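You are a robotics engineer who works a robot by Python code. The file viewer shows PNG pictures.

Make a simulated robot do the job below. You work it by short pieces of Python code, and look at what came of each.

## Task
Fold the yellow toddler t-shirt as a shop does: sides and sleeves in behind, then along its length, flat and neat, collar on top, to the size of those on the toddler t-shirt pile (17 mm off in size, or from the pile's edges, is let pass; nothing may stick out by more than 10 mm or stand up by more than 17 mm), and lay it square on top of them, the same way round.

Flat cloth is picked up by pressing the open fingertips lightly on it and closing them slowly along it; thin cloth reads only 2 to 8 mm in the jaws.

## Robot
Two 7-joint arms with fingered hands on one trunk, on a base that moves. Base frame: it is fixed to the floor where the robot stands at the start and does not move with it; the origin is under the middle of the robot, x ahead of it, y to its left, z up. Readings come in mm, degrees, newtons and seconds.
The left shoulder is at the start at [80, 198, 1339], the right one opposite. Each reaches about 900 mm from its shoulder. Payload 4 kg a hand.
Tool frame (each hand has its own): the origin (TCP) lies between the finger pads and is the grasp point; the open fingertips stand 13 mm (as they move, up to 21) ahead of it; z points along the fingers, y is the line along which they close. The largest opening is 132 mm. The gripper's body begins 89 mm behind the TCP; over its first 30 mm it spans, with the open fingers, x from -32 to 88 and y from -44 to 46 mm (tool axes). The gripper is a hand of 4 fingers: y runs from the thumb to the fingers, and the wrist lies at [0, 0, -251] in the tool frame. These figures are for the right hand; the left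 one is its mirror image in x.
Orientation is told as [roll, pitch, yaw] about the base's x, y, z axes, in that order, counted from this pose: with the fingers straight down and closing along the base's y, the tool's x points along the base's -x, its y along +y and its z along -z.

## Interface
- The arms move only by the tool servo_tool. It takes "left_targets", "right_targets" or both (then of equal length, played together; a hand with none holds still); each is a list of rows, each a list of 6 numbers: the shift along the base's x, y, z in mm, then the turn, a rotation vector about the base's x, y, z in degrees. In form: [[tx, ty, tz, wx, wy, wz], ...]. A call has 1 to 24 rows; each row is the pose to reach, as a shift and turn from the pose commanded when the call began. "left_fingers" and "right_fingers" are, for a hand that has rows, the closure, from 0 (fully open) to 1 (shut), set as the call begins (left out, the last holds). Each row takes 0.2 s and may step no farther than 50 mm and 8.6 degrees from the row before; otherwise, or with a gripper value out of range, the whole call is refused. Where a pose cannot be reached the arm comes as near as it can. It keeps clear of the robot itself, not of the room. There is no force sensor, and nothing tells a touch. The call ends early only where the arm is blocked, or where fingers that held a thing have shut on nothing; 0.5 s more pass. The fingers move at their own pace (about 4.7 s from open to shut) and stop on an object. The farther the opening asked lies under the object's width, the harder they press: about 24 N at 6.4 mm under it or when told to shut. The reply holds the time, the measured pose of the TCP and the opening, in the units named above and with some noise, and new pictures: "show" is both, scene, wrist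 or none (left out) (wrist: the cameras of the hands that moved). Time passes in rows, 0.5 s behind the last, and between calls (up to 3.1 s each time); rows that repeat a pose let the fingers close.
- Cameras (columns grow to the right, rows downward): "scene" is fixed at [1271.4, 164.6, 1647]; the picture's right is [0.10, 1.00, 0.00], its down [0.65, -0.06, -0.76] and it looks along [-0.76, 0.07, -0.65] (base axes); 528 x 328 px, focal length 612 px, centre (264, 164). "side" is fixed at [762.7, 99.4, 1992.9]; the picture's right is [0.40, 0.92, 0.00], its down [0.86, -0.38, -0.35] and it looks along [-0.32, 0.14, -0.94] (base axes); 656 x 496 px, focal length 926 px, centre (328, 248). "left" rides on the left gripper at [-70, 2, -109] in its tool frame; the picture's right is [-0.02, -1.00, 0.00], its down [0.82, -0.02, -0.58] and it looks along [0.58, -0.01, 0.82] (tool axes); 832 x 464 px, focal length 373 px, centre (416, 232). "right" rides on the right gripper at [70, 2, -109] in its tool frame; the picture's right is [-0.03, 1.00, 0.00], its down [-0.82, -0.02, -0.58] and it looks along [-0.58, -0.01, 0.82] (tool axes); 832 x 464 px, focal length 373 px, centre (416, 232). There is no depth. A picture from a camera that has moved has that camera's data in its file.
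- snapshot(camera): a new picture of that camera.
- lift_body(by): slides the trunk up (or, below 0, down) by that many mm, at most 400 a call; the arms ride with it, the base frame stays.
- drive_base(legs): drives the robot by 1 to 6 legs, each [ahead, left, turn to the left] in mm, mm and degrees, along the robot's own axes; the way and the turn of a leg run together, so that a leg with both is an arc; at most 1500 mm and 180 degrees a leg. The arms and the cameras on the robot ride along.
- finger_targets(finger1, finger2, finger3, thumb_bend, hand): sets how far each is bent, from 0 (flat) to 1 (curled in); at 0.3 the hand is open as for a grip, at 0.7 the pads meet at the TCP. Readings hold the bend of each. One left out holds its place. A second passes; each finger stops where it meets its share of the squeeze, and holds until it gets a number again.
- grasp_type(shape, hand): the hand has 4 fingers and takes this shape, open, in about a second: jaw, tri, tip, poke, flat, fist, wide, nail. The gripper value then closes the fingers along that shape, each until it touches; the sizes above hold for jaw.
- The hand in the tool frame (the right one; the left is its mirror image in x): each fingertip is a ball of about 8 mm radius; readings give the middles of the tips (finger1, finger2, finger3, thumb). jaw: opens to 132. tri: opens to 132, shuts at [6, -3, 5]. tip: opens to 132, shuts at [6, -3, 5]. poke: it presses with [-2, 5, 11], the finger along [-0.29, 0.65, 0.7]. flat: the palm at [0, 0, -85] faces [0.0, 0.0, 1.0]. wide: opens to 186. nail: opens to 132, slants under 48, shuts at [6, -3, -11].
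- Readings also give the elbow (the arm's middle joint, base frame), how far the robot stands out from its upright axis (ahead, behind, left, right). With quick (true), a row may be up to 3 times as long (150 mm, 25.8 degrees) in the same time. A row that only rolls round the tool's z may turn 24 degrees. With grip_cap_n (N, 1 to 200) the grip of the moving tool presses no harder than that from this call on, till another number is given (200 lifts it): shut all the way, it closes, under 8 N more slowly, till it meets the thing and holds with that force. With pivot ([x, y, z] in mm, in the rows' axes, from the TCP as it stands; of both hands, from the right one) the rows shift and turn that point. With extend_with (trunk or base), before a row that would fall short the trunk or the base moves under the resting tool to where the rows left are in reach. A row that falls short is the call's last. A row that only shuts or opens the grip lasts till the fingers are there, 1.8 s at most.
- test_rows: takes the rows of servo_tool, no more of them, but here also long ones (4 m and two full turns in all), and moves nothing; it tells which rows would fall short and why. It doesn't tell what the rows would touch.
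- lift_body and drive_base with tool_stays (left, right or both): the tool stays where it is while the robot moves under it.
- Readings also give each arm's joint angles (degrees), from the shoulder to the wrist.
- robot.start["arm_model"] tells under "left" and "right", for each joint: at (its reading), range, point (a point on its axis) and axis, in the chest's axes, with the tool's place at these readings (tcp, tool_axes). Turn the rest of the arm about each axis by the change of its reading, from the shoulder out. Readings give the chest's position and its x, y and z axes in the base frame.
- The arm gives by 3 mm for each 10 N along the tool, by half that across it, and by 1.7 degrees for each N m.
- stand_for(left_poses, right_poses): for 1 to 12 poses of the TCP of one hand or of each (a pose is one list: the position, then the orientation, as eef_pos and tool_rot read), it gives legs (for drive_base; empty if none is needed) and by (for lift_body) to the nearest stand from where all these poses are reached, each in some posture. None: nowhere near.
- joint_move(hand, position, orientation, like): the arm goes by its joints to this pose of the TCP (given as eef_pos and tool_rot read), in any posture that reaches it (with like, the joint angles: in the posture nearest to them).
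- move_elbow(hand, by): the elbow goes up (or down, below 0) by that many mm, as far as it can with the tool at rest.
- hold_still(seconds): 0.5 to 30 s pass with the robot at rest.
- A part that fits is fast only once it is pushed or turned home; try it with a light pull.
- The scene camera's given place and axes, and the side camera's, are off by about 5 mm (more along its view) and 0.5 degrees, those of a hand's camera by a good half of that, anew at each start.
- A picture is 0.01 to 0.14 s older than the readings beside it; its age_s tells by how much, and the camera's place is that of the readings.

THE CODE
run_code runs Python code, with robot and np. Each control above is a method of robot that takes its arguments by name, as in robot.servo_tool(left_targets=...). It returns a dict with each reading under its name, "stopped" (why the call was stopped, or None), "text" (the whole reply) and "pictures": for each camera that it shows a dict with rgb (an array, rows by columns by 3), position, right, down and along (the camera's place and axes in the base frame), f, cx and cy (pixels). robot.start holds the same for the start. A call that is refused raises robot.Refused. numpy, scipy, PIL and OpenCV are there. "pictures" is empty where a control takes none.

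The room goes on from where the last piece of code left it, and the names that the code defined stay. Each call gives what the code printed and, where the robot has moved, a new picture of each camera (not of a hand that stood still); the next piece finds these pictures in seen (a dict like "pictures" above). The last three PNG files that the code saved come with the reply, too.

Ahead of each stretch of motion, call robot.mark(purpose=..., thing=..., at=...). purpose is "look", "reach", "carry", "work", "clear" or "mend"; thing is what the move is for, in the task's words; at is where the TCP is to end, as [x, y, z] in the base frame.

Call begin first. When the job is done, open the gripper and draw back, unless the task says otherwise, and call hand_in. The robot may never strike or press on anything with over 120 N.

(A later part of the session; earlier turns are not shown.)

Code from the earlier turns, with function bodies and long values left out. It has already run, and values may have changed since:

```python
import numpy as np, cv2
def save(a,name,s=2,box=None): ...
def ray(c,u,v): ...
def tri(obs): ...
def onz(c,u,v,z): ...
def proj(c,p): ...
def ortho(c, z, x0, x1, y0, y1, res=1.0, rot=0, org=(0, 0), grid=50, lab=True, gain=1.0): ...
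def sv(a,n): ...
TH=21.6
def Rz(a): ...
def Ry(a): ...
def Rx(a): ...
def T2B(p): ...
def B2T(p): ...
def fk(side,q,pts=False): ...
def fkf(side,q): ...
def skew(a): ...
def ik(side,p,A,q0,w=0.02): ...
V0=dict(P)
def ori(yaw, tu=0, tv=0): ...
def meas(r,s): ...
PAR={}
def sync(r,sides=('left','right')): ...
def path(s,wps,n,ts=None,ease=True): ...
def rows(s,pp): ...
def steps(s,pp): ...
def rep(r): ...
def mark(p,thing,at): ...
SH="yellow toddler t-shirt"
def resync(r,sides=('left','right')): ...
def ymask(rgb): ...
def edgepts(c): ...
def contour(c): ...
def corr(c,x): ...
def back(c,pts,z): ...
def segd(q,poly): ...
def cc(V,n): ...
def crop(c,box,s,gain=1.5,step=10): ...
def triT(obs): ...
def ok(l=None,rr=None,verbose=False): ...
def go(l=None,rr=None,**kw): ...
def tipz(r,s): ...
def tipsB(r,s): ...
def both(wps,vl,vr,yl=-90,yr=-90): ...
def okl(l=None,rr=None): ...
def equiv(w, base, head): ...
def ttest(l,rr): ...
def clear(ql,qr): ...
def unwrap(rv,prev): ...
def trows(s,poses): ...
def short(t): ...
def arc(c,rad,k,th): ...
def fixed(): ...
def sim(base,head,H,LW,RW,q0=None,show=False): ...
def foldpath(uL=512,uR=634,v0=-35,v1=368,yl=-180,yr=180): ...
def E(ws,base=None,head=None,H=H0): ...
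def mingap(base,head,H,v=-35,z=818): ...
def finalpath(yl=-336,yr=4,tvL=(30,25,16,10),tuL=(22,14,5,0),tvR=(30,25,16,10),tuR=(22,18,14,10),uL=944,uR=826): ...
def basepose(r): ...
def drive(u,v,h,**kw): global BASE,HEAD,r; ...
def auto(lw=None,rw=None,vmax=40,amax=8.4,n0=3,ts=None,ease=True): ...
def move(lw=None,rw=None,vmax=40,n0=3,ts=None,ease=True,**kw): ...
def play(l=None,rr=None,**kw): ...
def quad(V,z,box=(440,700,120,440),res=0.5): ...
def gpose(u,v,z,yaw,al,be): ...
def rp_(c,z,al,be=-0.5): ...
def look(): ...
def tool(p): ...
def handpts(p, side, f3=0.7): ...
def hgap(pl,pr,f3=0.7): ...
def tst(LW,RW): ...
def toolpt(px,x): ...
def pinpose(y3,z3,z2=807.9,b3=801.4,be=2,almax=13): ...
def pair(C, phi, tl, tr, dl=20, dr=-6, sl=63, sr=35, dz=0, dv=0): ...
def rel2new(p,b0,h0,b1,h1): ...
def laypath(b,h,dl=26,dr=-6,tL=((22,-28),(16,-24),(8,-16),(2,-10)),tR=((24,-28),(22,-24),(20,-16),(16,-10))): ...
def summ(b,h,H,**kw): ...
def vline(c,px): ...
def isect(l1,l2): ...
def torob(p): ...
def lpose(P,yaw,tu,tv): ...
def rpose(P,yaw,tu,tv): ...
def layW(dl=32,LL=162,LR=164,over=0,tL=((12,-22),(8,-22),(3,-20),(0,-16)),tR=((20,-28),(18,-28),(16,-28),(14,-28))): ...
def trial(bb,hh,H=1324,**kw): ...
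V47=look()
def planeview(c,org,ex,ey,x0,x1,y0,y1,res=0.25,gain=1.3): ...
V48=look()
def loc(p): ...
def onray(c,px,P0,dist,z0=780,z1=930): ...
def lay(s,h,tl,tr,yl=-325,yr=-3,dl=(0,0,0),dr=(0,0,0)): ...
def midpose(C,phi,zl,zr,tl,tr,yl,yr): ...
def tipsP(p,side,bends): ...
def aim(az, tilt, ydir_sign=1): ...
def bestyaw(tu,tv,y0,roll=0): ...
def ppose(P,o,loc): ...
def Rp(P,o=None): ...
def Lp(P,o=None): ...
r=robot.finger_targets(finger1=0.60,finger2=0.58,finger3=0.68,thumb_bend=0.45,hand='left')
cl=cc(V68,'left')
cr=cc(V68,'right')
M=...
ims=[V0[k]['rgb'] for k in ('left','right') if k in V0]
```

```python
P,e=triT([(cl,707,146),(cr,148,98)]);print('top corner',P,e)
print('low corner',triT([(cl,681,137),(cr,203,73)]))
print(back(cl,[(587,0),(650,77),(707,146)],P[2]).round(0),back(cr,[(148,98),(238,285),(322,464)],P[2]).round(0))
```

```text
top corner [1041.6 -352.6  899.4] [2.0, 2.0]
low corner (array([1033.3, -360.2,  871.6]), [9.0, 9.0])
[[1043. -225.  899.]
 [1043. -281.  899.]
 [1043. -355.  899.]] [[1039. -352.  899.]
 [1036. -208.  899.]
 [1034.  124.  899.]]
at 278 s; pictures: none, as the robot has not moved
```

```python
oP=(-325,10,-20)
def Lq(P,o=None): return ppose(P,o or oP,(0,11,5))
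oR=(88,42,-4)
LW=[np.array([950,-215,960,-325,3,-15]),Lq((948,-295,935)),Lq((950,-322,896)),Lq((954,-334,867))]
RW=[np.array([815,-305,945,89,26,0]),Rp((772,-245,885)),Rp((770,-224,853)),Rp((777,-222,848.5))]
print([hgap(a_,b_)[0] for a_,b_ in zip(LW,RW)],tst(LW,RW))
print(tipsP(LW[-1],'left',[.68]*4).round(0).tolist(),tipsP(RW[-1],'right',[.68,.68,.45,.45]).round(0).tolist())
RW2=[Rp((811,-222,851)),Rp((778,-240,852)),Rp((778,-294,848.5)),Rp((814,-294,851))]
print([hgap(LW[-1],b_)[0] for b_ in RW2],tst(LW+[LW[-1]]*4,RW+RW2))
```

```text
[np.float64(89.2), np.float64(84.5), np.float64(98.4), np.float64(101.3)] (True, 'every row is in reach')
[[969.0, -324.0, 866.0], [940.0, -345.0, 868.0], [952.0, -361.0, 876.0], [981.0, -339.0, 874.0]] [[777.0, -240.0, 849.0], [778.0, -204.0, 848.0], [822.0, -203.0, 888.0], [822.0, -239.0, 890.0]]
[np.float64(73.1), np.float64(92.5), np.float64(84.9), np.float64(49.1)] (True, 'every row is in reach')
at 278 s; pictures: scene, side
```

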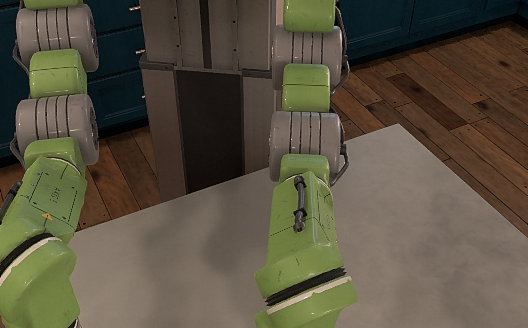

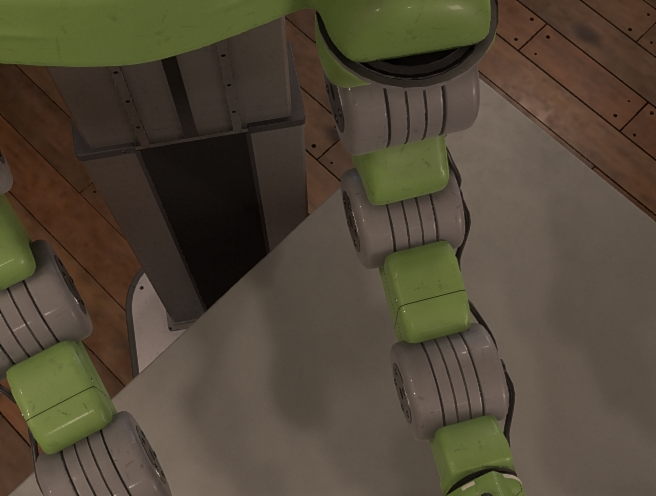

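```python
mark('work',SH,LW[-1][:3])
r=robot.finger_targets(finger1=0.68,finger2=0.68,finger3=0.45,thumb_bend=0.45,hand='right')
move(LW,RW,n0=22,lf=0.93,ts=[0,0.27,0.6,0.8,1.0])
V69=look(); cl=cc(V69,'left'); cr=cc(V69,'right')
for s in ('left','right'):
    print(s,[B2T(p).round(0).tolist() for p in tipsB(r,s)])
```

```text
rows 22
t 283.9 stopped None chest z 1320.2
left [ 959.6 -341.   874.6] err [ 0.2 -0.6 -1.1] aerr [ 0.3 -0.  -0.2] open 9.0 q [  -9.   39.   17.   37.   32.  -86. -166.]
   tips y [ 12.4  12.3 -12.  -11.6] z [4.  5.7 4.5 4.8] lowest [857.2 857.8 868.  865.3] bend [0.68, 0.68, 0.67, 0.67]
right [ 781.1 -221.7  861.5] err [-0.7 -0.1  1.9] aerr [-0.3  0.4 -0.7] open 45.6 q [-31. -10.  20.  97. 156.  77. -23.]
   tips y [ 12.2  12.  -48.7 -49. ] z [5.2 4.7 4.7 5.2] lowest [842.4 841.1 881.4 883.1] bend [0.68, 0.68, 0.45, 0.46]
left [[968.0, -322.0, 865.0], [939.0, -344.0, 866.0], [952.0, -362.0, 876.0], [983.0, -340.0, 873.0]]
right [[775.0, -240.0, 850.0], [776.0, -204.0, 849.0], [821.0, -204.0, 889.0], [821.0, -239.0, 891.0]]
at 285 s; pictures: scene, right, left, side
```

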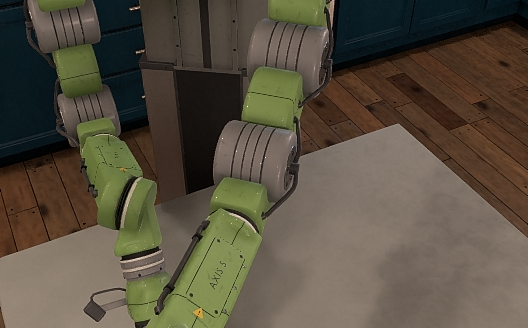

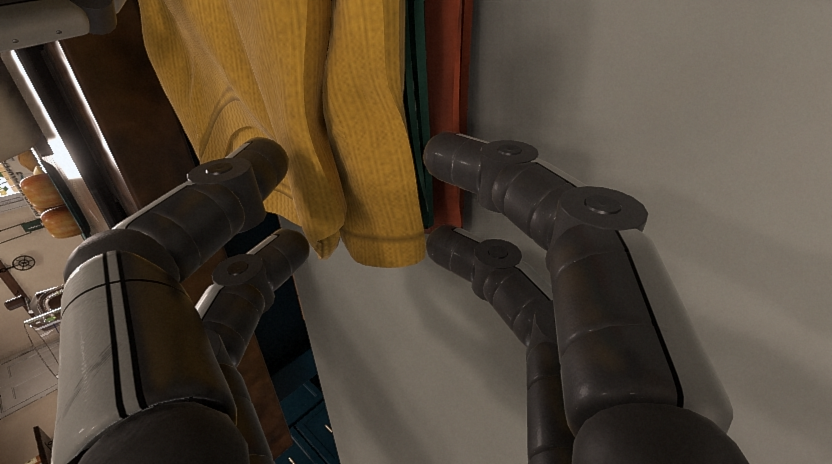

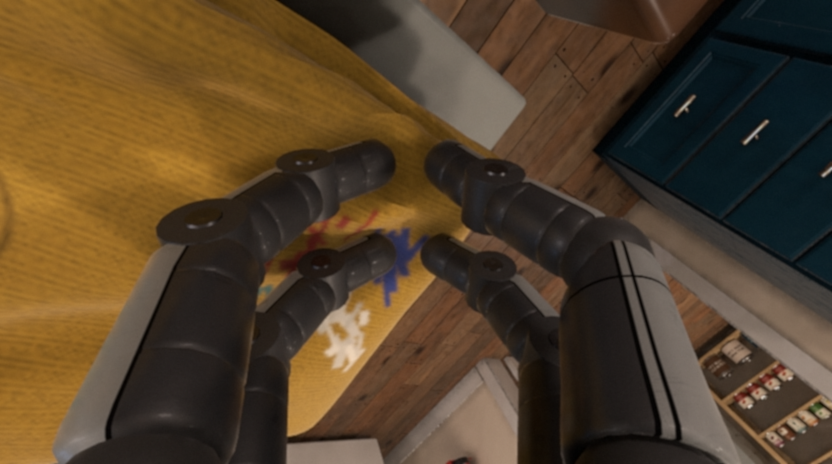

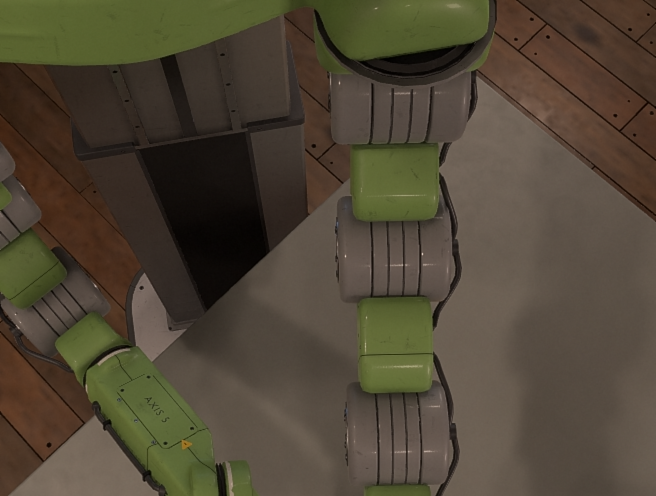

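```python
print(B2T(cl['position']).round(0),B2T(cr['position']).round(0))
sv(crop(cr,(130,0,490,300),2.8,gain=1.6,step=20),'a.png')
for z in (842,846,850):
    print(z,'wall R',back(cr,[(427,245),(417,190),(405,120),(405,60),(405,0)],z)[:,:2].round(0).tolist())
for z in (822,828,834): print(z,'green',back(cr,[(433,220),(426,100),(423,0)],z)[:,:2].round(0).tolist())
for z in (856,862,868): print(z,'collar edge',back(cr,[(345,210),(325,120),(325,50),(333,0),(324,258)],z)[:,:2].round(0).tolist(),back(cl,[(290,436),(315,425)],z)[:,:2].round(0).tolist())
for z in (842,850,858,866): print(z,'far',back(cl,[(280,3),(340,45),(400,90),(450,130),(490,150),(470,232),(420,292),(370,357)],z)[:,:2].round(0).tolist())
print('table corner',back(cl,[(527,102),(420,0)],801.5).round(0))
```

```text
[1000. -266.  973.] [ 705. -284.  945.]
842 wall R [[793.0, -193.0], [798.0, -218.0], [803.0, -246.0], [802.0, -266.0], [802.0, -284.0]]
846 wall R [[789.0, -197.0], [794.0, -221.0], [800.0, -247.0], [799.0, -267.0], [798.0, -284.0]]
850 wall R [[786.0, -200.0], [791.0, -223.0], [796.0, -249.0], [795.0, -268.0], [794.0, -284.0]]
822 green [[806.0, -192.0], [810.0, -248.0], [811.0, -284.0]]
828 green [[801.0, -196.0], [805.0, -250.0], [806.0, -284.0]]
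834 green [[796.0, -201.0], [800.0, -252.0], [801.0, -284.0]]
856 collar edge [[830.0, -203.0], [835.0, -243.0], [829.0, -269.0], [821.0, -285.0], [855.0, -165.0]] [[791.0, -386.0], [803.0, -397.0]]
862 collar edge [[821.0, -209.0], [826.0, -246.0], [820.0, -270.0], [813.0, -285.0], [845.0, -173.0]] [[802.0, -380.0], [813.0, -390.0]]
868 collar edge [[813.0, -214.0], [817.0, -249.0], [812.0, -271.0], [805.0, -285.0], [835.0, -181.0]] [[813.0, -374.0], [823.0, -384.0]]
842 far [[992.0, -284.0], [992.0, -304.0], [992.0, -330.0], [990.0, -358.0], [993.0, -383.0], [954.0, -407.0], [908.0, -408.0], [851.0, -411.0]]
850 far [[993.0, -283.0], [993.0, -302.0], [992.0, -326.0], [991.0, -353.0], [993.0, -375.0], [956.0, -399.0], [914.0, -399.0], [861.0, -402.0]]
858 far [[993.0, -282.0], [993.0, -299.0], [993.0, -322.0], [991.0, -347.0], [994.0, -368.0], [959.0, -390.0], [920.0, -390.0], [870.0, -393.0]]
866 far [[994.0, -281.0], [994.0, -297.0], [993.0, -318.0], [992.0, -341.0], [994.0, -361.0], [962.0, -381.0], [925.0, -382.0], [879.0, -384.0]]
table corner [[1023. -418.  802.]
 [1024. -335.  802.]]
at 285 s; pictures: a.png
```

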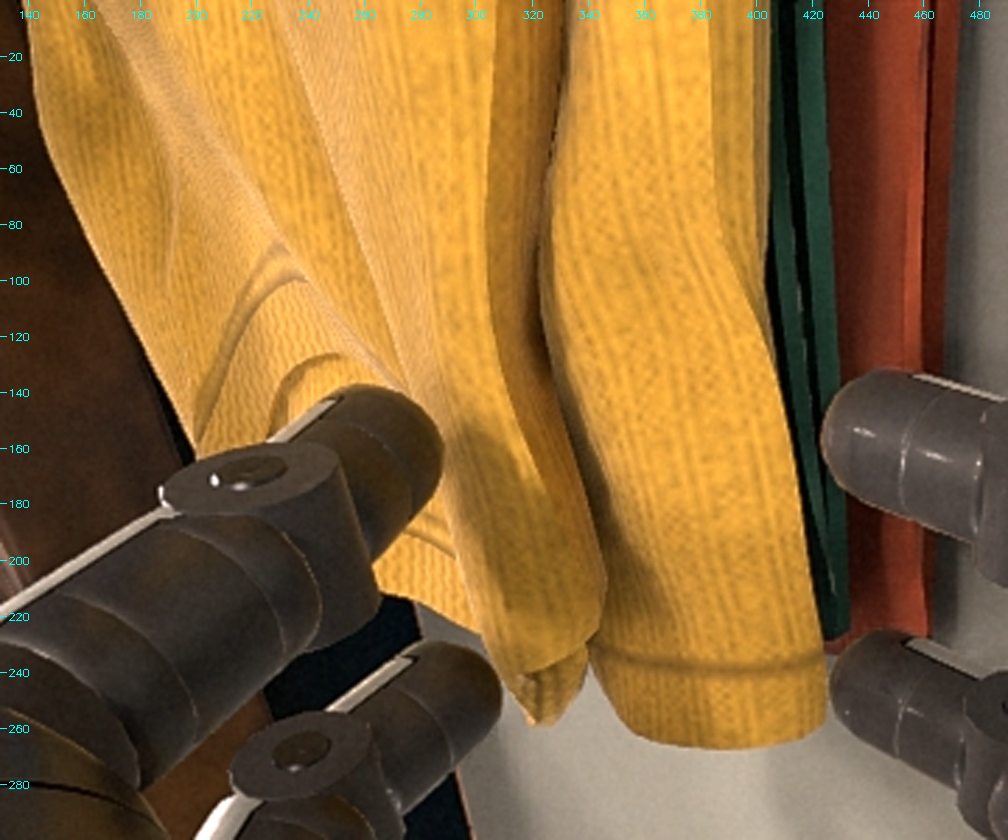

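```python
RW=[Rp((795,-222,848)),Rp((814,-222,850.5))]
mark('work',SH,RW[-1][:3])
move(None,RW,n0=9)
V70=look(); cl=cc(V70,'left'); cr=cc(V70,'right')
sv(crop(cr,(200,0,560,330),2.8,gain=1.6,step=20),'a.png')
```

```text
rows 9
t 286.6 stopped None chest z 1320.2
left [ 959.6 -341.   874.9] err [ 0.2 -0.6 -0.8] aerr [ 0.3 -0.  -0.2] open 9.0 q [  -9.   39.   17.   37.   32.  -86. -166.]
   tips y [ 12.4  12.3 -12.  -11.6] z [4.  5.7 4.5 4.8] lowest [857.5 858.1 868.3 865.6] bend [0.68, 0.68, 0.67, 0.67]
right [ 818.1 -221.7  863.4] err [-0.7 -0.1  1.8] aerr [-0.3  0.4 -0.7] open 45.6 q [-32.  -4.  20.  90. 156.  76. -23.]
   tips y [ 12.2  10.5 -48.7 -49. ] z [5.2 5.  4.7 5.2] lowest [844.3 843.8 883.3 885. ] bend [0.68, 0.68, 0.45, 0.46]
at 287 s; pictures: scene, right, side, a.png
```

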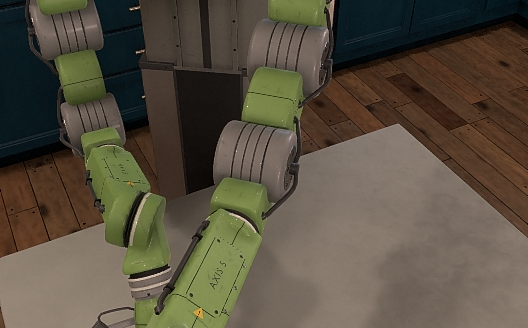

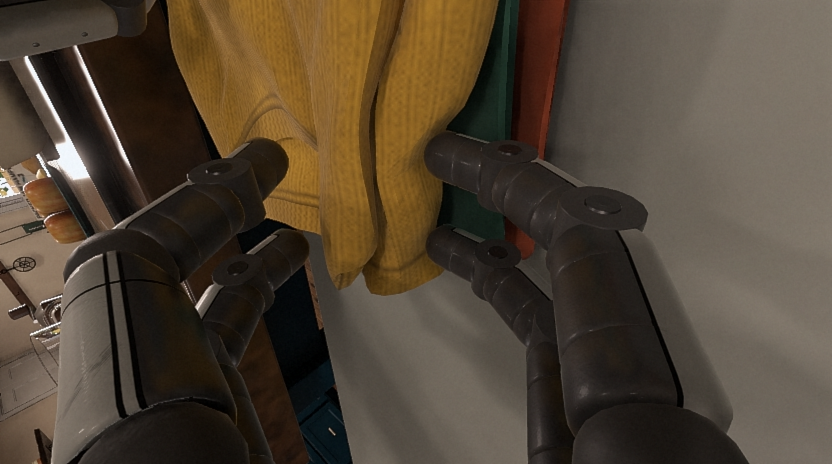

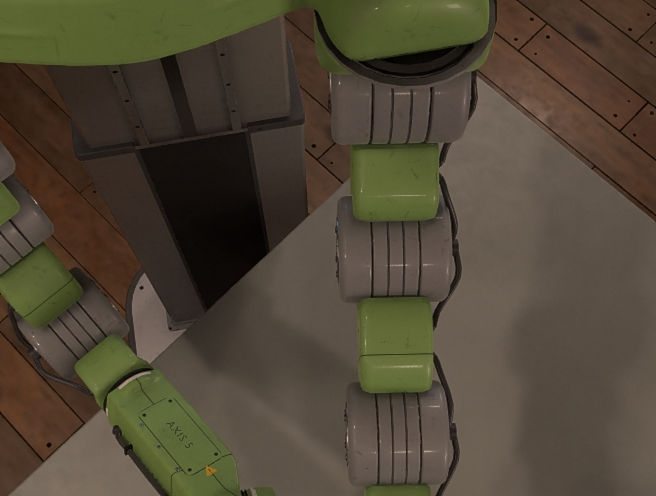

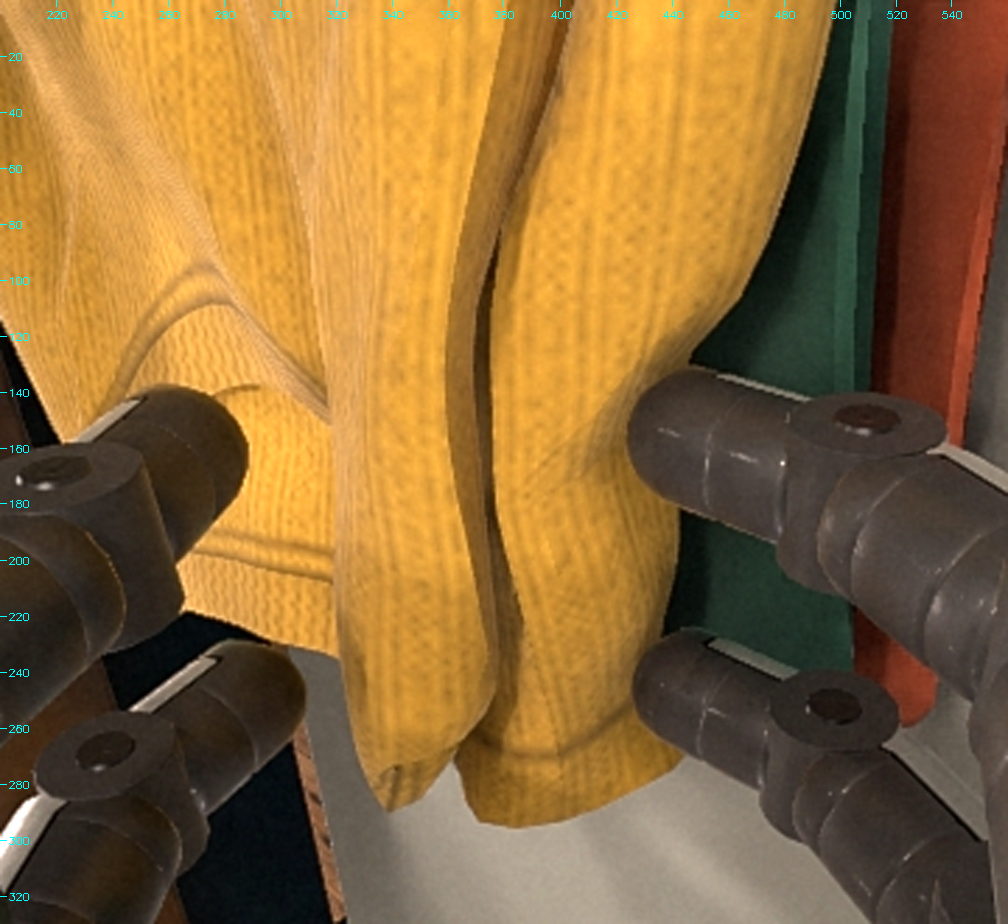

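```python
RW=[Rp((788,-226,850)),Rp((781,-258,849)),Rp((787,-289,848)),Rp((802,-292,848)),Rp((818,-292,850.5))]
mark('work',SH,RW[-1][:3])
move(None,RW,n0=16)
V71=look(); cl=cc(V71,'left'); cr=cc(V71,'right')
sv(crop(cr,(200,0,560,360),2.6,gain=1.6,step=20),'a.png')
```

```text
rows 16
t 290.7 stopped None chest z 1316.7
left [ 959.6 -341.1  874.9] err [ 0.3 -0.7 -0.8] aerr [ 0.3 -0.  -0.2] open 9.0 q [  -9.   38.   20.   35.   32.  -86. -166.]
   tips y [ 12.4  12.3 -12.  -11.6] z [4.  5.7 4.5 4.8] lowest [857.5 858.1 868.3 865.6] bend [0.68, 0.68, 0.67, 0.67]
right [ 822.4 -292.1  863.6] err [-0.4 -0.5  2. ] aerr [-0.2  0.5 -0.6] open 45.6 q [-21.  -0.  18.  89. 164.  77. -34.]
   tips y [ 12.2  10.5 -48.7 -49. ] z [5.2 5.  4.7 5.2] lowest [844.5 844.  883.5 885.1] bend [0.68, 0.68, 0.45, 0.46]
at 291 s; pictures: scene, right, side, a.png
```

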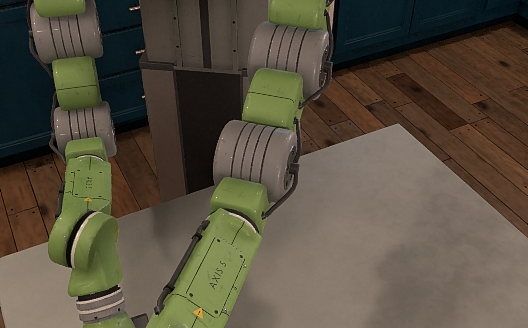

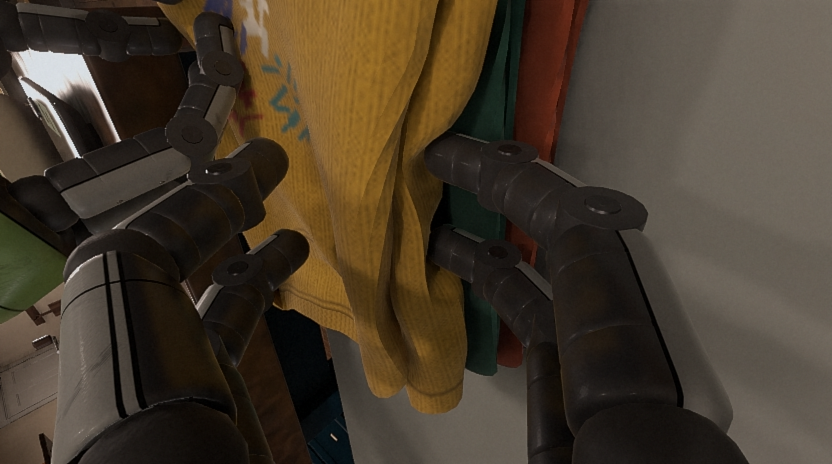

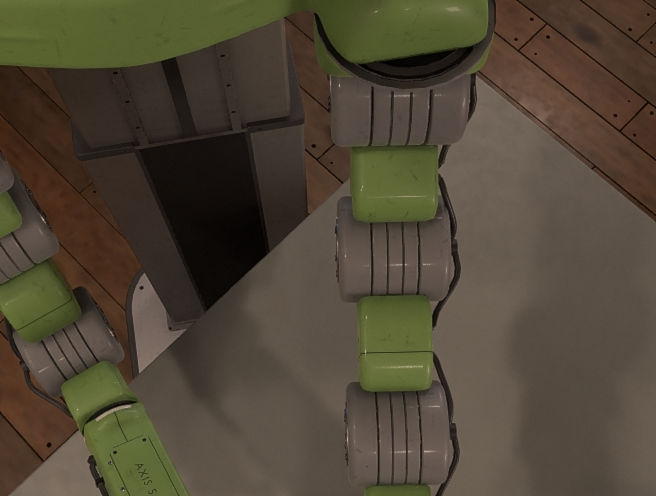

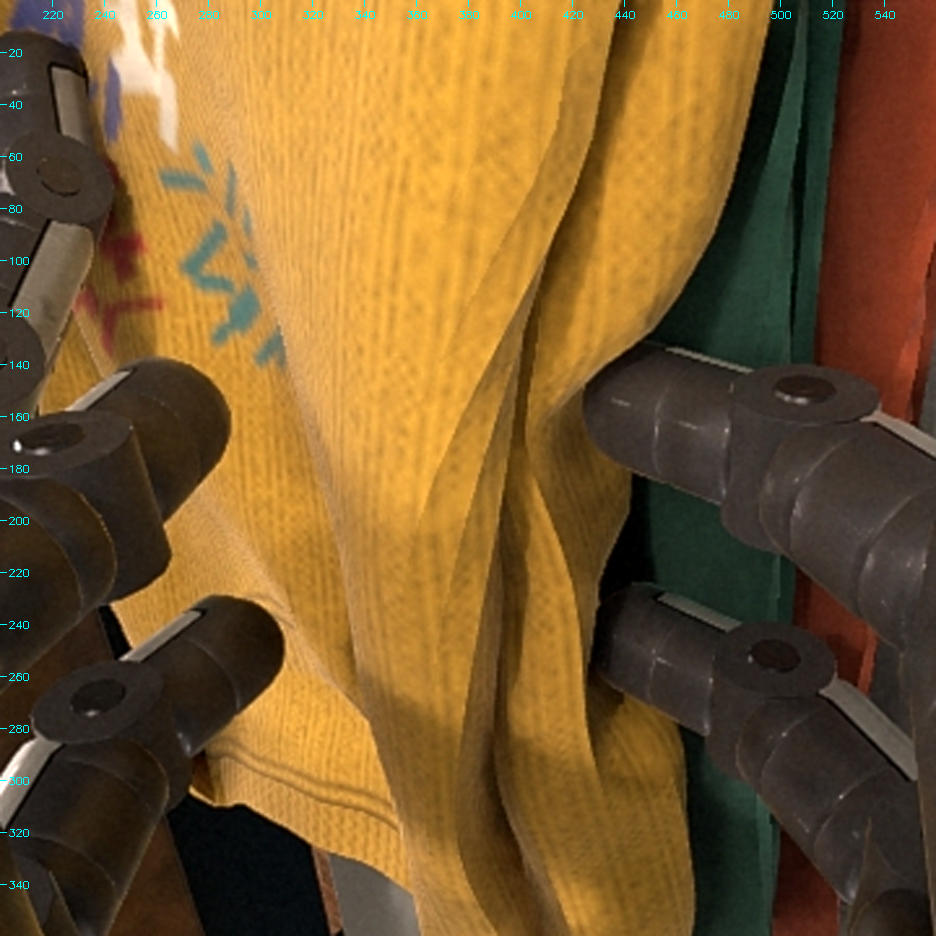

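```python
LW=[Lq((954,-334,869)),Lq((950,-320,915)),np.array([945,-215,960,-325,2,-15])]
RW=[Rp((784,-292,853)),Rp((768,-305,890),(88,36,-2)),np.array([800,-335,950,88,22,0])]
print([hgap(a_,b_)[0] for a_,b_ in zip(LW,RW)],tst(LW,RW))
mark('clear',SH,RW[-1][:3])
move(LW,RW,n0=14,lf=0.35)
V72=look(); cl=cc(V72,'left'); cr=cc(V72,'right')
a=ortho(cr,860,750,1030,-440,-130,res=0.5,rot=TH,grid=20)
b=ortho(cl,860,750,1030,-440,-130,res=0.5,rot=TH,grid=20)
sv(np.hstack([np.array(a),np.array(b)]),'a.png')
```

```text
[np.float64(78.7), np.float64(83.4), np.float64(109.8)] (True, 'every row is in reach')
rows 14
t 294.0 stopped None chest z 1316.7
left [ 945.5 -214.8  958.9] err [ 0.5  0.2 -1.1] aerr [-0.2  0.1 -0.1] open 83.0 q [   1.   19.   49.   44.   56. -125. -154.]
   tips y [ 49.9  50.1 -49.9 -51. ] z [4.7 5.  6.3 4.8] lowest [932.4 936.7 958.7 955.8] bend [0.44, 0.44, 0.44, 0.45]
right [ 800.4 -335.7  953.1] err [ 0.4 -0.7  3.1] aerr [-0.6  0.6 -0.5] open 45.6 q [-16.  11.  34.  78. 141. 126. -59.]
   tips y [ 12.2  10.5 -48.7 -49. ] z [5.2 5.  4.7 5.2] lowest [935.8 936.6 958.5 958.1] bend [0.68, 0.68, 0.45, 0.46]
at 294 s; pictures: scene, right, left, side, a.png
```

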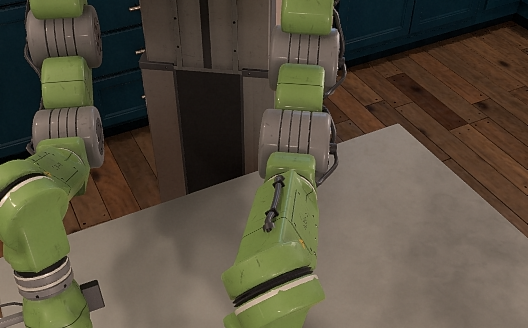

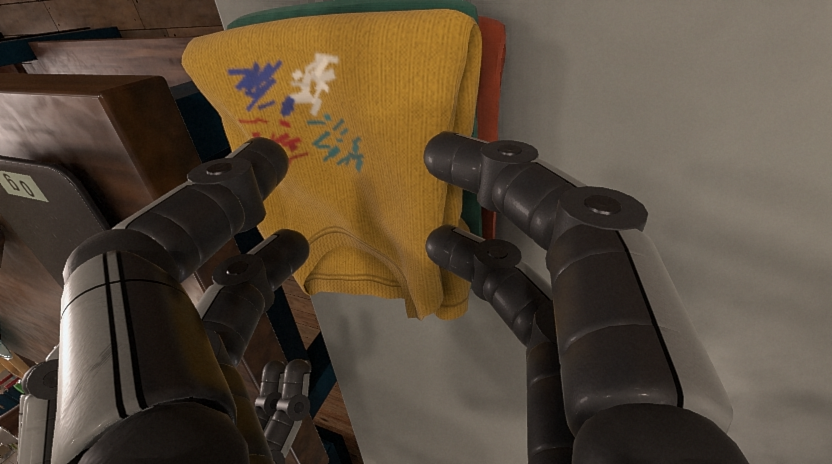

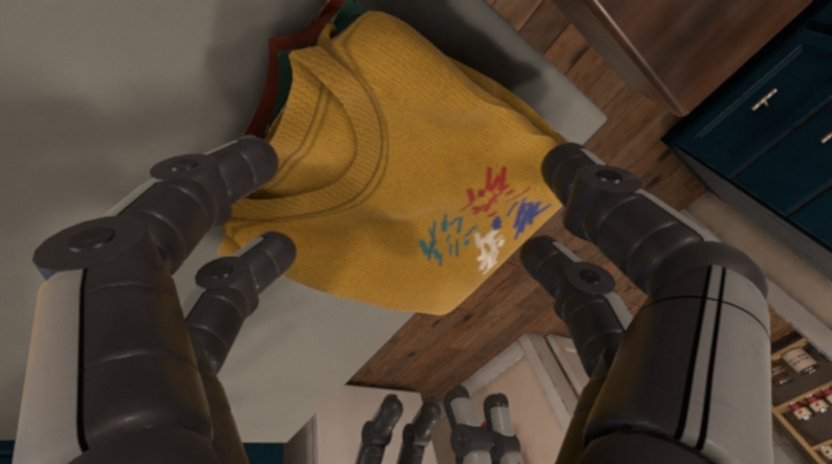

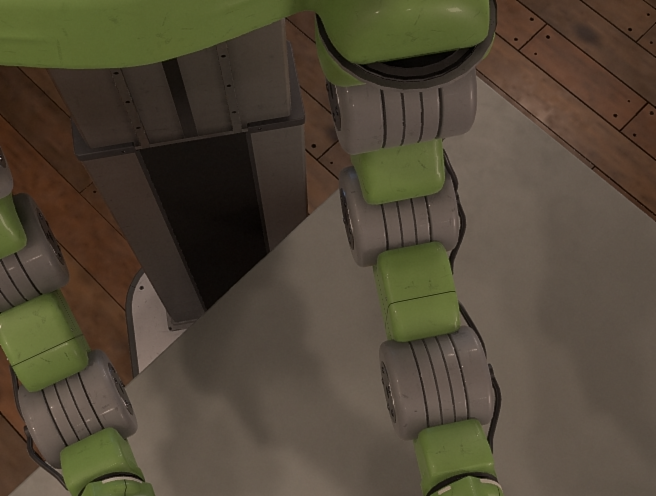

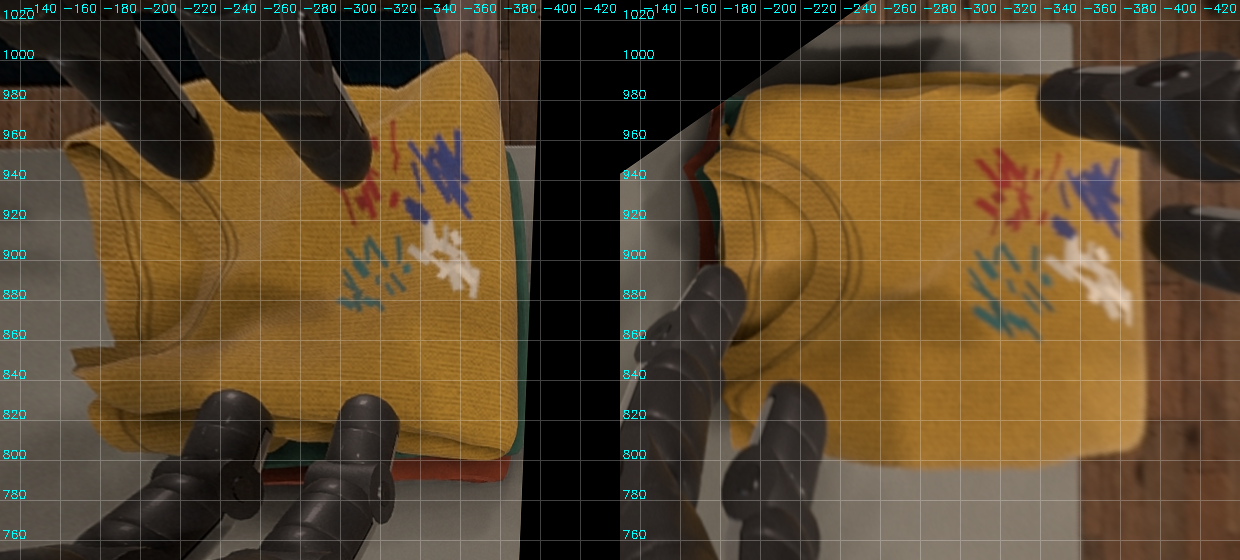

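```python
print(B2T(cl['position']).round(0),B2T(cr['position']).round(0))
sv(crop(cl,(205,0,600,325),3,gain=1.3,step=20),'a.png')
sv(crop(cr,(170,0,520,330),3,gain=1.5,step=20),'b.png')
```

```text
[1002. -150. 1056.] [ 757. -404. 1053.]
at 294 s; pictures: a.png, b.png
```

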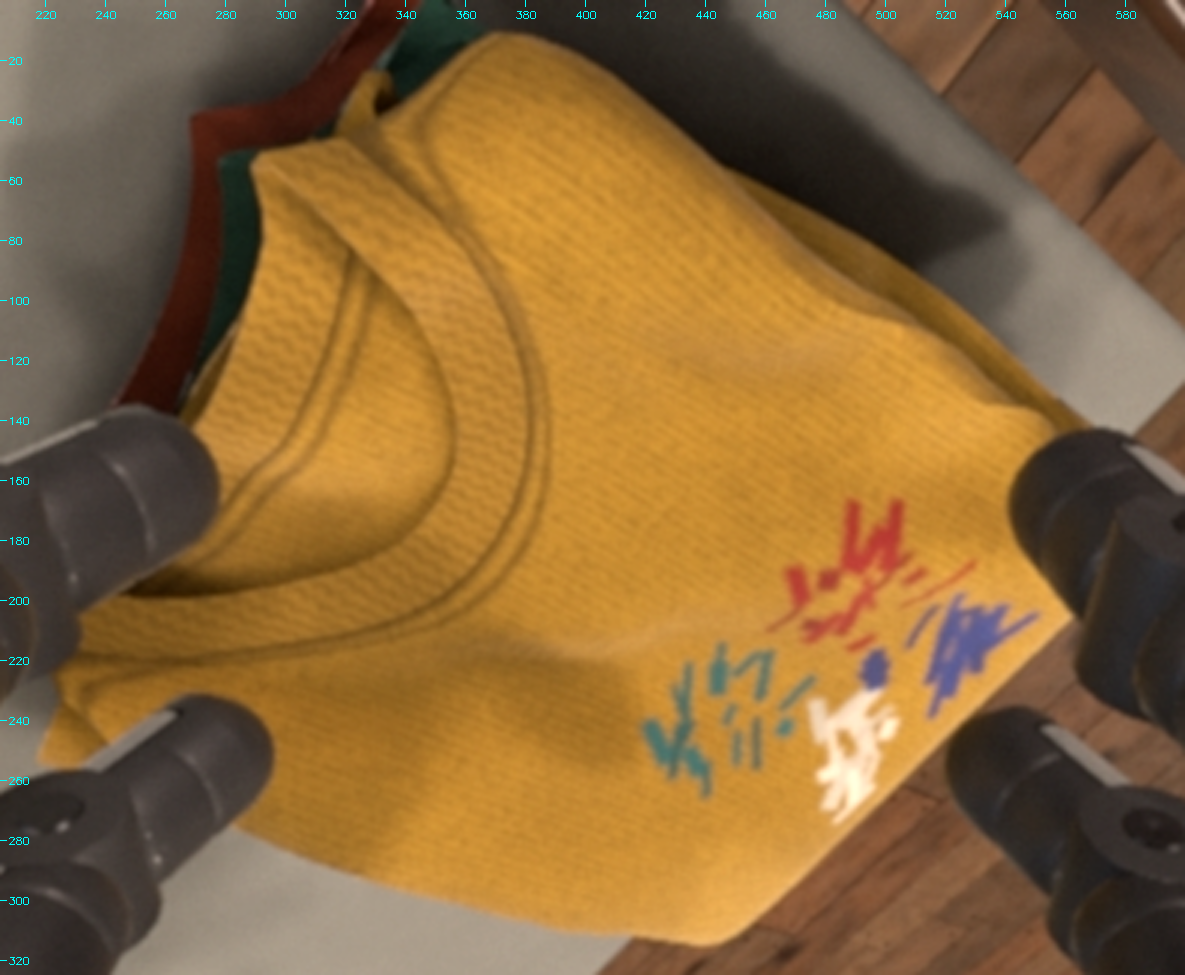

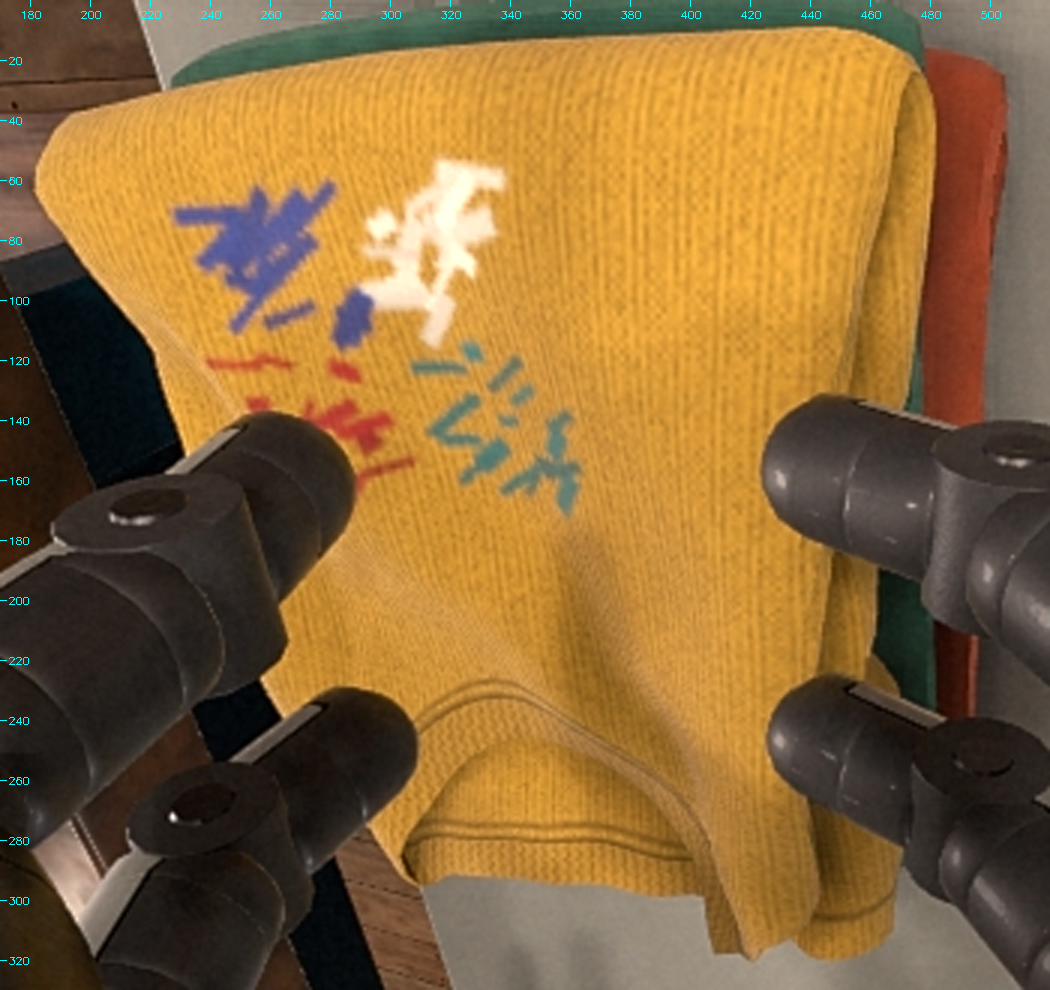

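```python
M={'far tip':((289,55),(309,294)),'teal a':((420,242),(359,171)),'teal b':((440,265),(357,137)),'teal dot':((466,242),(327,117)),'teal c':((476,226),(308,122)),
'red end':((530,188),(239,121)),'red tail':((461,210),(307,154)),'red bar':((492,214),(285,123)),
'blue tip':((551,205),(228,72)),'blue low':((515,238),(281,61)),'blue dot':((496,222),(287,106)),'white':((484,274),(338,60)),'white2':((476,234),(314,114)),
'neck low':((354,165),(347,247)),'shoulder':((224,225),(421,319)),'hem top':((218,253),(440,318))}
for k,(a_,b_) in M.items():
    print(k,triT([(cl,*a_),(cr,*b_)]))
for z in (846,854,862,868,874,880):
    print(z,'near sil L',back(cl,[(284,276),(330,294),(400,311),(440,315)],z)[:,:2].round(0).tolist(),'collar edge R',back(cr,[(442,295),(443,220),(451,130),(459,75),(468,30)],z)[:,:2].round(0).tolist())
for z in (842,848,854):
    print(z,'wall R',back(cr,[(467,310),(468,235),(461,200),(472,130),(481,60),(480,30)],z)[:,:2].round(0).tolist(),'far L',back(cl,[(447,55),(500,83),(530,110),(565,140)],z)[:,:2].round(0).tolist())
print('green',back(cr,[(481,220),(476,130),(477,15),(460,2),(330,5),(250,12),(228,25)],830)[:,:2].round(0).tolist(),back(cl,[(278,52),(343,3),(365,8)],832)[:,:2].round(0).tolist())
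for z in (850,856,862): print(z,'fold',back(cr,[(440,9),(360,12),(280,21),(195,37)],z)[:,:2].round(0).tolist())
print('far corner',[ (z,back(cr,[(182,62)],z)[0,:2].round(0).tolist()) for z in (862,866,870,874,878)])
```

```text
far tip (array([ 947.9, -171.5,  867.3]), [1.0, 1.0])
teal a (array([ 877. , -302. ,  865.3]), [1.1, 1.1])
teal b (array([ 869.5, -327. ,  872.1]), [0.1, 0.1])
teal dot (array([ 893. , -335.7,  865.3]), [0.8, 0.8])
teal c (array([ 908.6, -331.7,  864.8]), [1.1, 1.1])
red end (array([ 955.9, -332.9,  874.6]), [1.7, 1.7])
red tail (array([ 914.9, -310. ,  865.4]), [1.1, 1.1])
red bar (array([ 924.2, -331.3,  868.2]), [1.3, 1.3])
blue tip (array([ 953.3, -362.2,  872.7]), [1.5, 1.5])
blue low (array([ 915.4, -367.6,  867.8]), [1.2, 1.2])
blue dot (array([ 919.7, -341.6,  866.9]), [0.9, 0.9])
white (array([ 875.3, -369.4,  871.4]), [1.6, 1.6])
white2 (array([ 902.6, -337.1,  865.1]), [1.2, 1.2])
neck low (array([ 905.3, -229.3,  857.2]), [1.8, 1.8])
shoulder (array([ 839.5, -179.7,  869.3]), [0.3, 0.3])
hem top (array([ 821.5, -185.3,  871.5]), [2.7, 2.7])
846 near sil L [[788.0, -239.0], [781.0, -283.0], [783.0, -357.0], [792.0, -401.0]] collar edge R [[829.0, -187.0], [827.0, -260.0], [820.0, -325.0], [815.0, -356.0], [811.0, -378.0]]
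854 near sil L [[796.0, -236.0], [790.0, -278.0], [791.0, -349.0], [800.0, -392.0]] collar edge R [[827.0, -195.0], [824.0, -266.0], [818.0, -328.0], [813.0, -358.0], [809.0, -379.0]]
862 near sil L [[804.0, -232.0], [798.0, -273.0], [800.0, -341.0], [808.0, -382.0]] collar edge R [[824.0, -203.0], [821.0, -271.0], [815.0, -331.0], [811.0, -360.0], [807.0, -380.0]]
868 near sil L [[810.0, -230.0], [805.0, -269.0], [806.0, -335.0], [814.0, -375.0]] collar edge R [[822.0, -210.0], [819.0, -275.0], [814.0, -334.0], [809.0, -361.0], [805.0, -381.0]]
874 near sil L [[817.0, -227.0], [811.0, -265.0], [812.0, -329.0], [820.0, -368.0]] collar edge R [[820.0, -216.0], [817.0, -280.0], [812.0, -336.0], [807.0, -363.0], [803.0, -381.0]]
880 near sil L [[823.0, -225.0], [817.0, -261.0], [819.0, -323.0], [826.0, -361.0]] collar edge R [[817.0, -222.0], [815.0, -284.0], [810.0, -338.0], [806.0, -364.0], [802.0, -382.0]]
842 wall R [[809.0, -172.0], [810.0, -248.0], [815.0, -276.0], [809.0, -325.0], [805.0, -363.0], [806.0, -377.0]] far L [[987.0, -245.0], [993.0, -285.0], [992.0, -316.0], [992.0, -359.0]]
848 wall R [[808.0, -178.0], [808.0, -252.0], [813.0, -279.0], [807.0, -327.0], [803.0, -364.0], [804.0, -378.0]] far L [[987.0, -243.0], [993.0, -281.0], [992.0, -311.0], [992.0, -353.0]]
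854 wall R [[806.0, -185.0], [807.0, -257.0], [812.0, -283.0], [806.0, -329.0], [802.0, -365.0], [803.0, -379.0]] far L [[988.0, -240.0], [994.0, -277.0], [993.0, -307.0], [992.0, -347.0]]
green [[803.0, -254.0], [809.0, -320.0], [810.0, -383.0], [819.0, -389.0], [900.0, -391.0], [961.0, -389.0], [983.0, -382.0]] [[935.0, -169.0], [975.0, -186.0], [979.0, -197.0]]
850 fold [[824.0, -388.0], [869.0, -388.0], [923.0, -385.0], [995.0, -378.0]]
856 fold [[822.0, -388.0], [866.0, -388.0], [918.0, -386.0], [988.0, -378.0]]
862 fold [[820.0, -389.0], [862.0, -389.0], [913.0, -386.0], [981.0, -379.0]]
far corner [(862, [1000.0, -365.0]), (866, [995.0, -365.0]), (870, [990.0, -366.0]), (874, [985.0, -367.0]), (878, [980.0, -368.0])]
at 294 s; pictures: none, as the robot has not moved
```

```python
oR=(86,28,-2); oP=(-319,10,-17)
def Rq(u,v,z): return Rp((u,v,z),oR)
print(tipsP(Rq(797,-222,846),'right',[.68,.68,.62,.62]).round(0).tolist(),tipsP(Lq((966,-350,864),oP),'left',[.68]*4).round(0).tolist())
LW1=[np.array([950,-270,945,-322,6,-16]),Lq((962,-336,897),oP),Lq((966,-347,864),oP)]
RW1=[Rq(792,-262,915),Rq(795,-224,874),Rq(797,-222,846)]
RW2=[Rq(794,-228,872),Rq(797,-286,874),Rq(801,-291,846)]
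RW3=[Rq(796,-297,872),Rq(790,-346,872),Rq(803,-351,846)]
print(tst(LW1+[LW1[-1]]*6,RW1+RW2+RW3),[hgap(LW1[-1],b_)[0] for b_ in RW1+RW2+RW3])
```

```text
[[796.0, -240.0, 846.0], [798.0, -204.0, 846.0], [827.0, -206.0, 861.0], [824.0, -242.0, 861.0]] [[980.0, -338.0, 863.0], [953.0, -362.0, 865.0], [967.0, -377.0, 872.0], [993.0, -353.0, 870.0]]
(True, 'every row is in reach') [np.float64(65.3), np.float64(85.8), np.float64(90.3), np.float64(85.2), np.float64(64.2), np.float64(57.3), np.float64(64.2), np.float64(68.8), np.float64(54.8)]
at 294 s; pictures: scene, side
```

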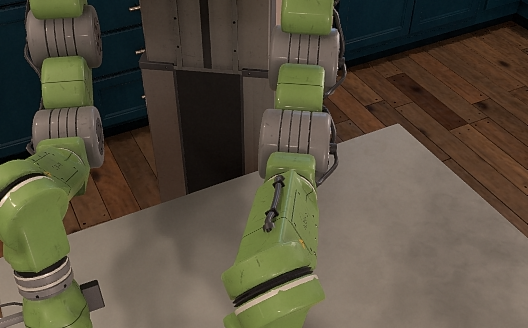

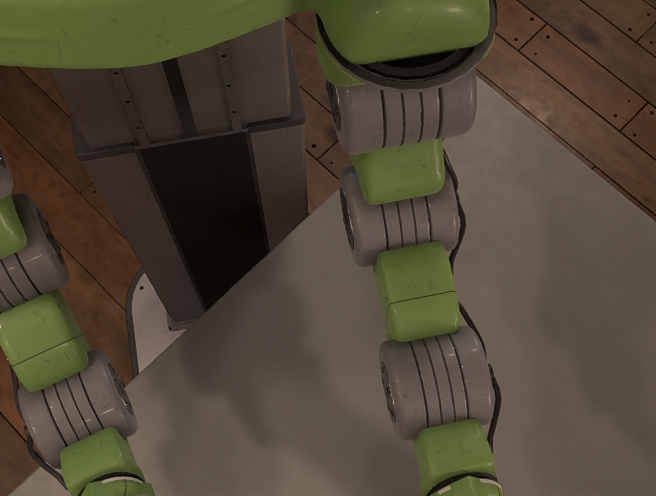

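```python
oR=(89,28,-2)
LW1=[np.array([950,-270,945,-322,6,-16]),Lq((962,-334,895),oP),Lq((965,-345,873),oP),Lq((966,-347,864.5),oP)]
RW1=[Rq(792,-275,925),Rq(794,-230,885),Rq(796,-222,862),Rq(797,-222,846)]
print(tst(LW1,RW1))
mark('work',SH,RW1[-1][:3])
r=robot.finger_targets(finger1=0.68,finger2=0.68,finger3=0.62,thumb_bend=0.62,hand='right')
move(LW1,RW1,n0=18,lf=0.93,ts=[0,0.3,0.62,0.82,1.0])
V73=look(); cl=cc(V73,'left'); cr=cc(V73,'right')
for s in ('left','right'):
    print(s,[B2T(p).round(0).tolist() for p in tipsB(r,s)])
```

```text
(True, 'every row is in reach')
rows 18
t 299.6 stopped None chest z 1316.7
left [ 972.8 -353.2  873.1] err [ 0.5 -0.1  0.3] aerr [-0.  -0.  -0.1] open 9.4 q [ -10.   51.   11.   26.   28.  -80. -162.]
   tips y [ 11.8  11.8 -12.1 -13.3] z [4.9 4.9 4.4 5. ] lowest [855.4 857.8 866.1 863.5] bend [0.67, 0.68, 0.68, 0.67]
right [ 803.8 -222.   858.9] err [-0.5 -0.1  3.3] aerr [-0.5  0.5 -0.6] open 17.6 q [-31.   4.  20.  86. 148. 100. -33.]
   tips y [ 12.2  10.8 -21.8 -21.5] z [5.2 5.9 4.5 6.7] lowest [841.3 840.1 856.4 855.5] bend [0.68, 0.68, 0.62, 0.62]
left [[979.0, -335.0, 863.0], [952.0, -359.0, 866.0], [968.0, -374.0, 874.0], [996.0, -351.0, 872.0]]
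right [[795.0, -240.0, 849.0], [797.0, -204.0, 848.0], [826.0, -205.0, 864.0], [826.0, -241.0, 864.0]]
at 300 s; pictures: scene, right, left, side
```

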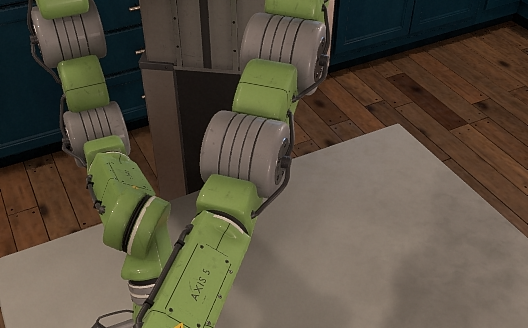

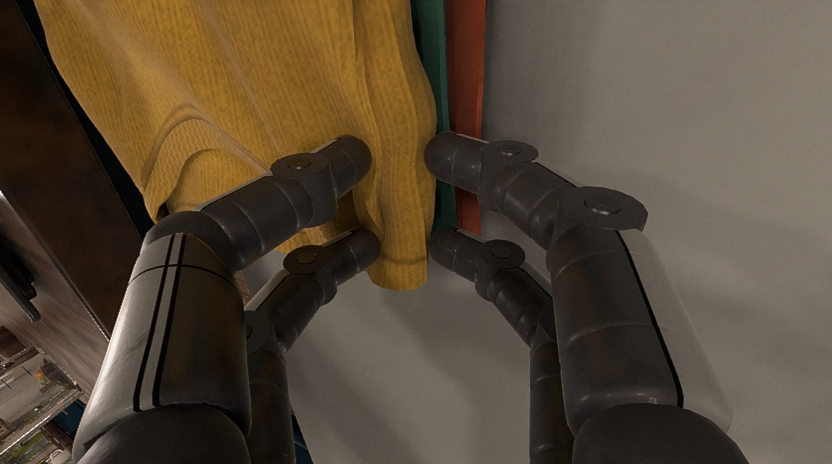

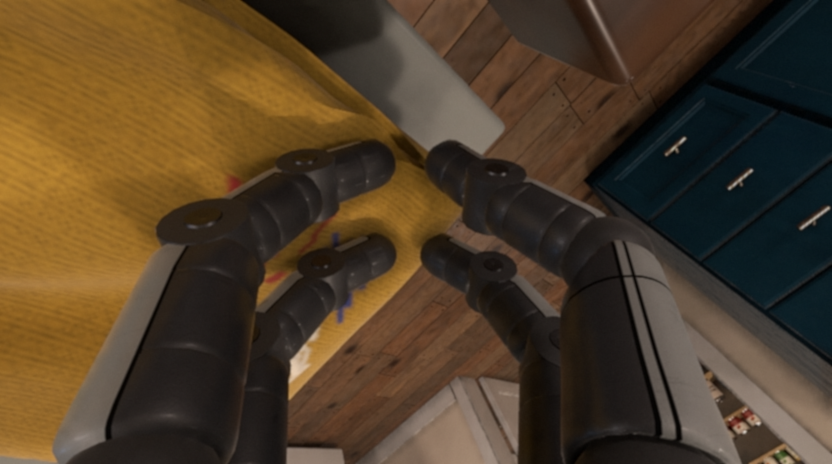

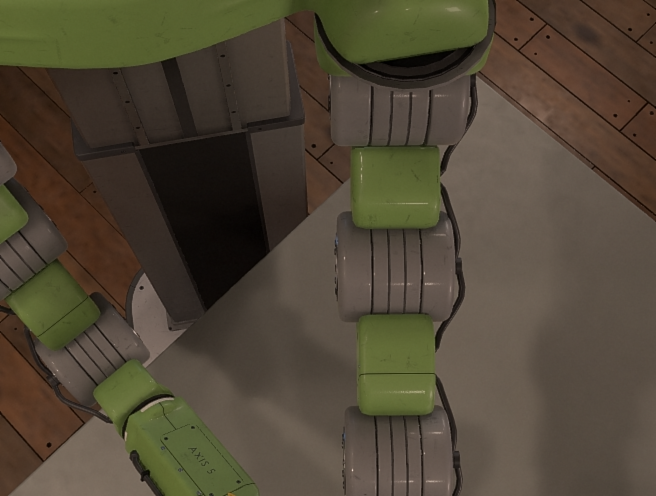

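```python
RW2=[Rq(795,-225,866),Rq(796,-258,877),Rq(799,-287,866),Rq(801,-290,845)]
RW3=[Rq(798,-293,866),Rq(792,-322,876),Rq(792,-348,862),Rq(803,-350,845)]
mark('work',SH,RW2[-1][:3])
move(None,RW2,n0=10)
V74=look()
mark('work',SH,RW3[-1][:3])
move(None,RW3,n0=10)
V75=look()
sv(V74['right']['rgb'],'a.png')
```

```text
rows 10
t 302.9 stopped None chest z 1316.9
left [ 972.  -353.2  873.1] err [-0.2 -0.1  0.3] aerr [-0.  -0.  -0.1] open 9.4 q [ -10.   51.   10.   26.   28.  -80. -162.]
   tips y [ 11.8  11.8 -12.1 -13.3] z [4.9 4.9 4.4 5. ] lowest [855.4 857.8 866.1 863.5] bend [0.67, 0.68, 0.68, 0.67]
right [ 807.4 -290.6  859.1] err [-1.  -0.8  4.5] aerr [-0.5  0.5 -0.6] open 17.6 q [-22.   6.  20.  83. 153.  98. -41.]
   tips y [ 12.2   8.9 -21.8 -21.5] z [5.2 4.  4.5 6.7] lowest [841.5 842.8 856.6 855.7] bend [0.68, 0.7, 0.62, 0.62]
rows 10
t 305.4 stopped None chest z 1316.8
left [ 972.4 -353.6  872.8] err [ 0.2 -0.5 -0. ] aerr [-0.  -0.  -0.1] open 9.4 q [ -10.   51.   11.   26.   28.  -80. -162.]
   tips y [ 11.8  11.8 -12.1 -13.3] z [4.9 4.9 4.4 5. ] lowest [855.1 857.5 865.8 863.2] bend [0.67, 0.68, 0.68, 0.67]
right [ 809.3 -350.9  858.3] err [-1.1 -1.   3.7] aerr [-0.4  0.6 -0.6] open 17.6 q [-14.  10.  20.  79. 157.  98. -48.]
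   tips y [ 12.2  11.6 -21.8 -21.5] z [5.2 5.5 4.5 6.7] lowest [840.7 839.5 855.7 854.9] bend [0.68, 0.68, 0.62, 0.62]
at 306 s; pictures: scene, right, side, a.png
```

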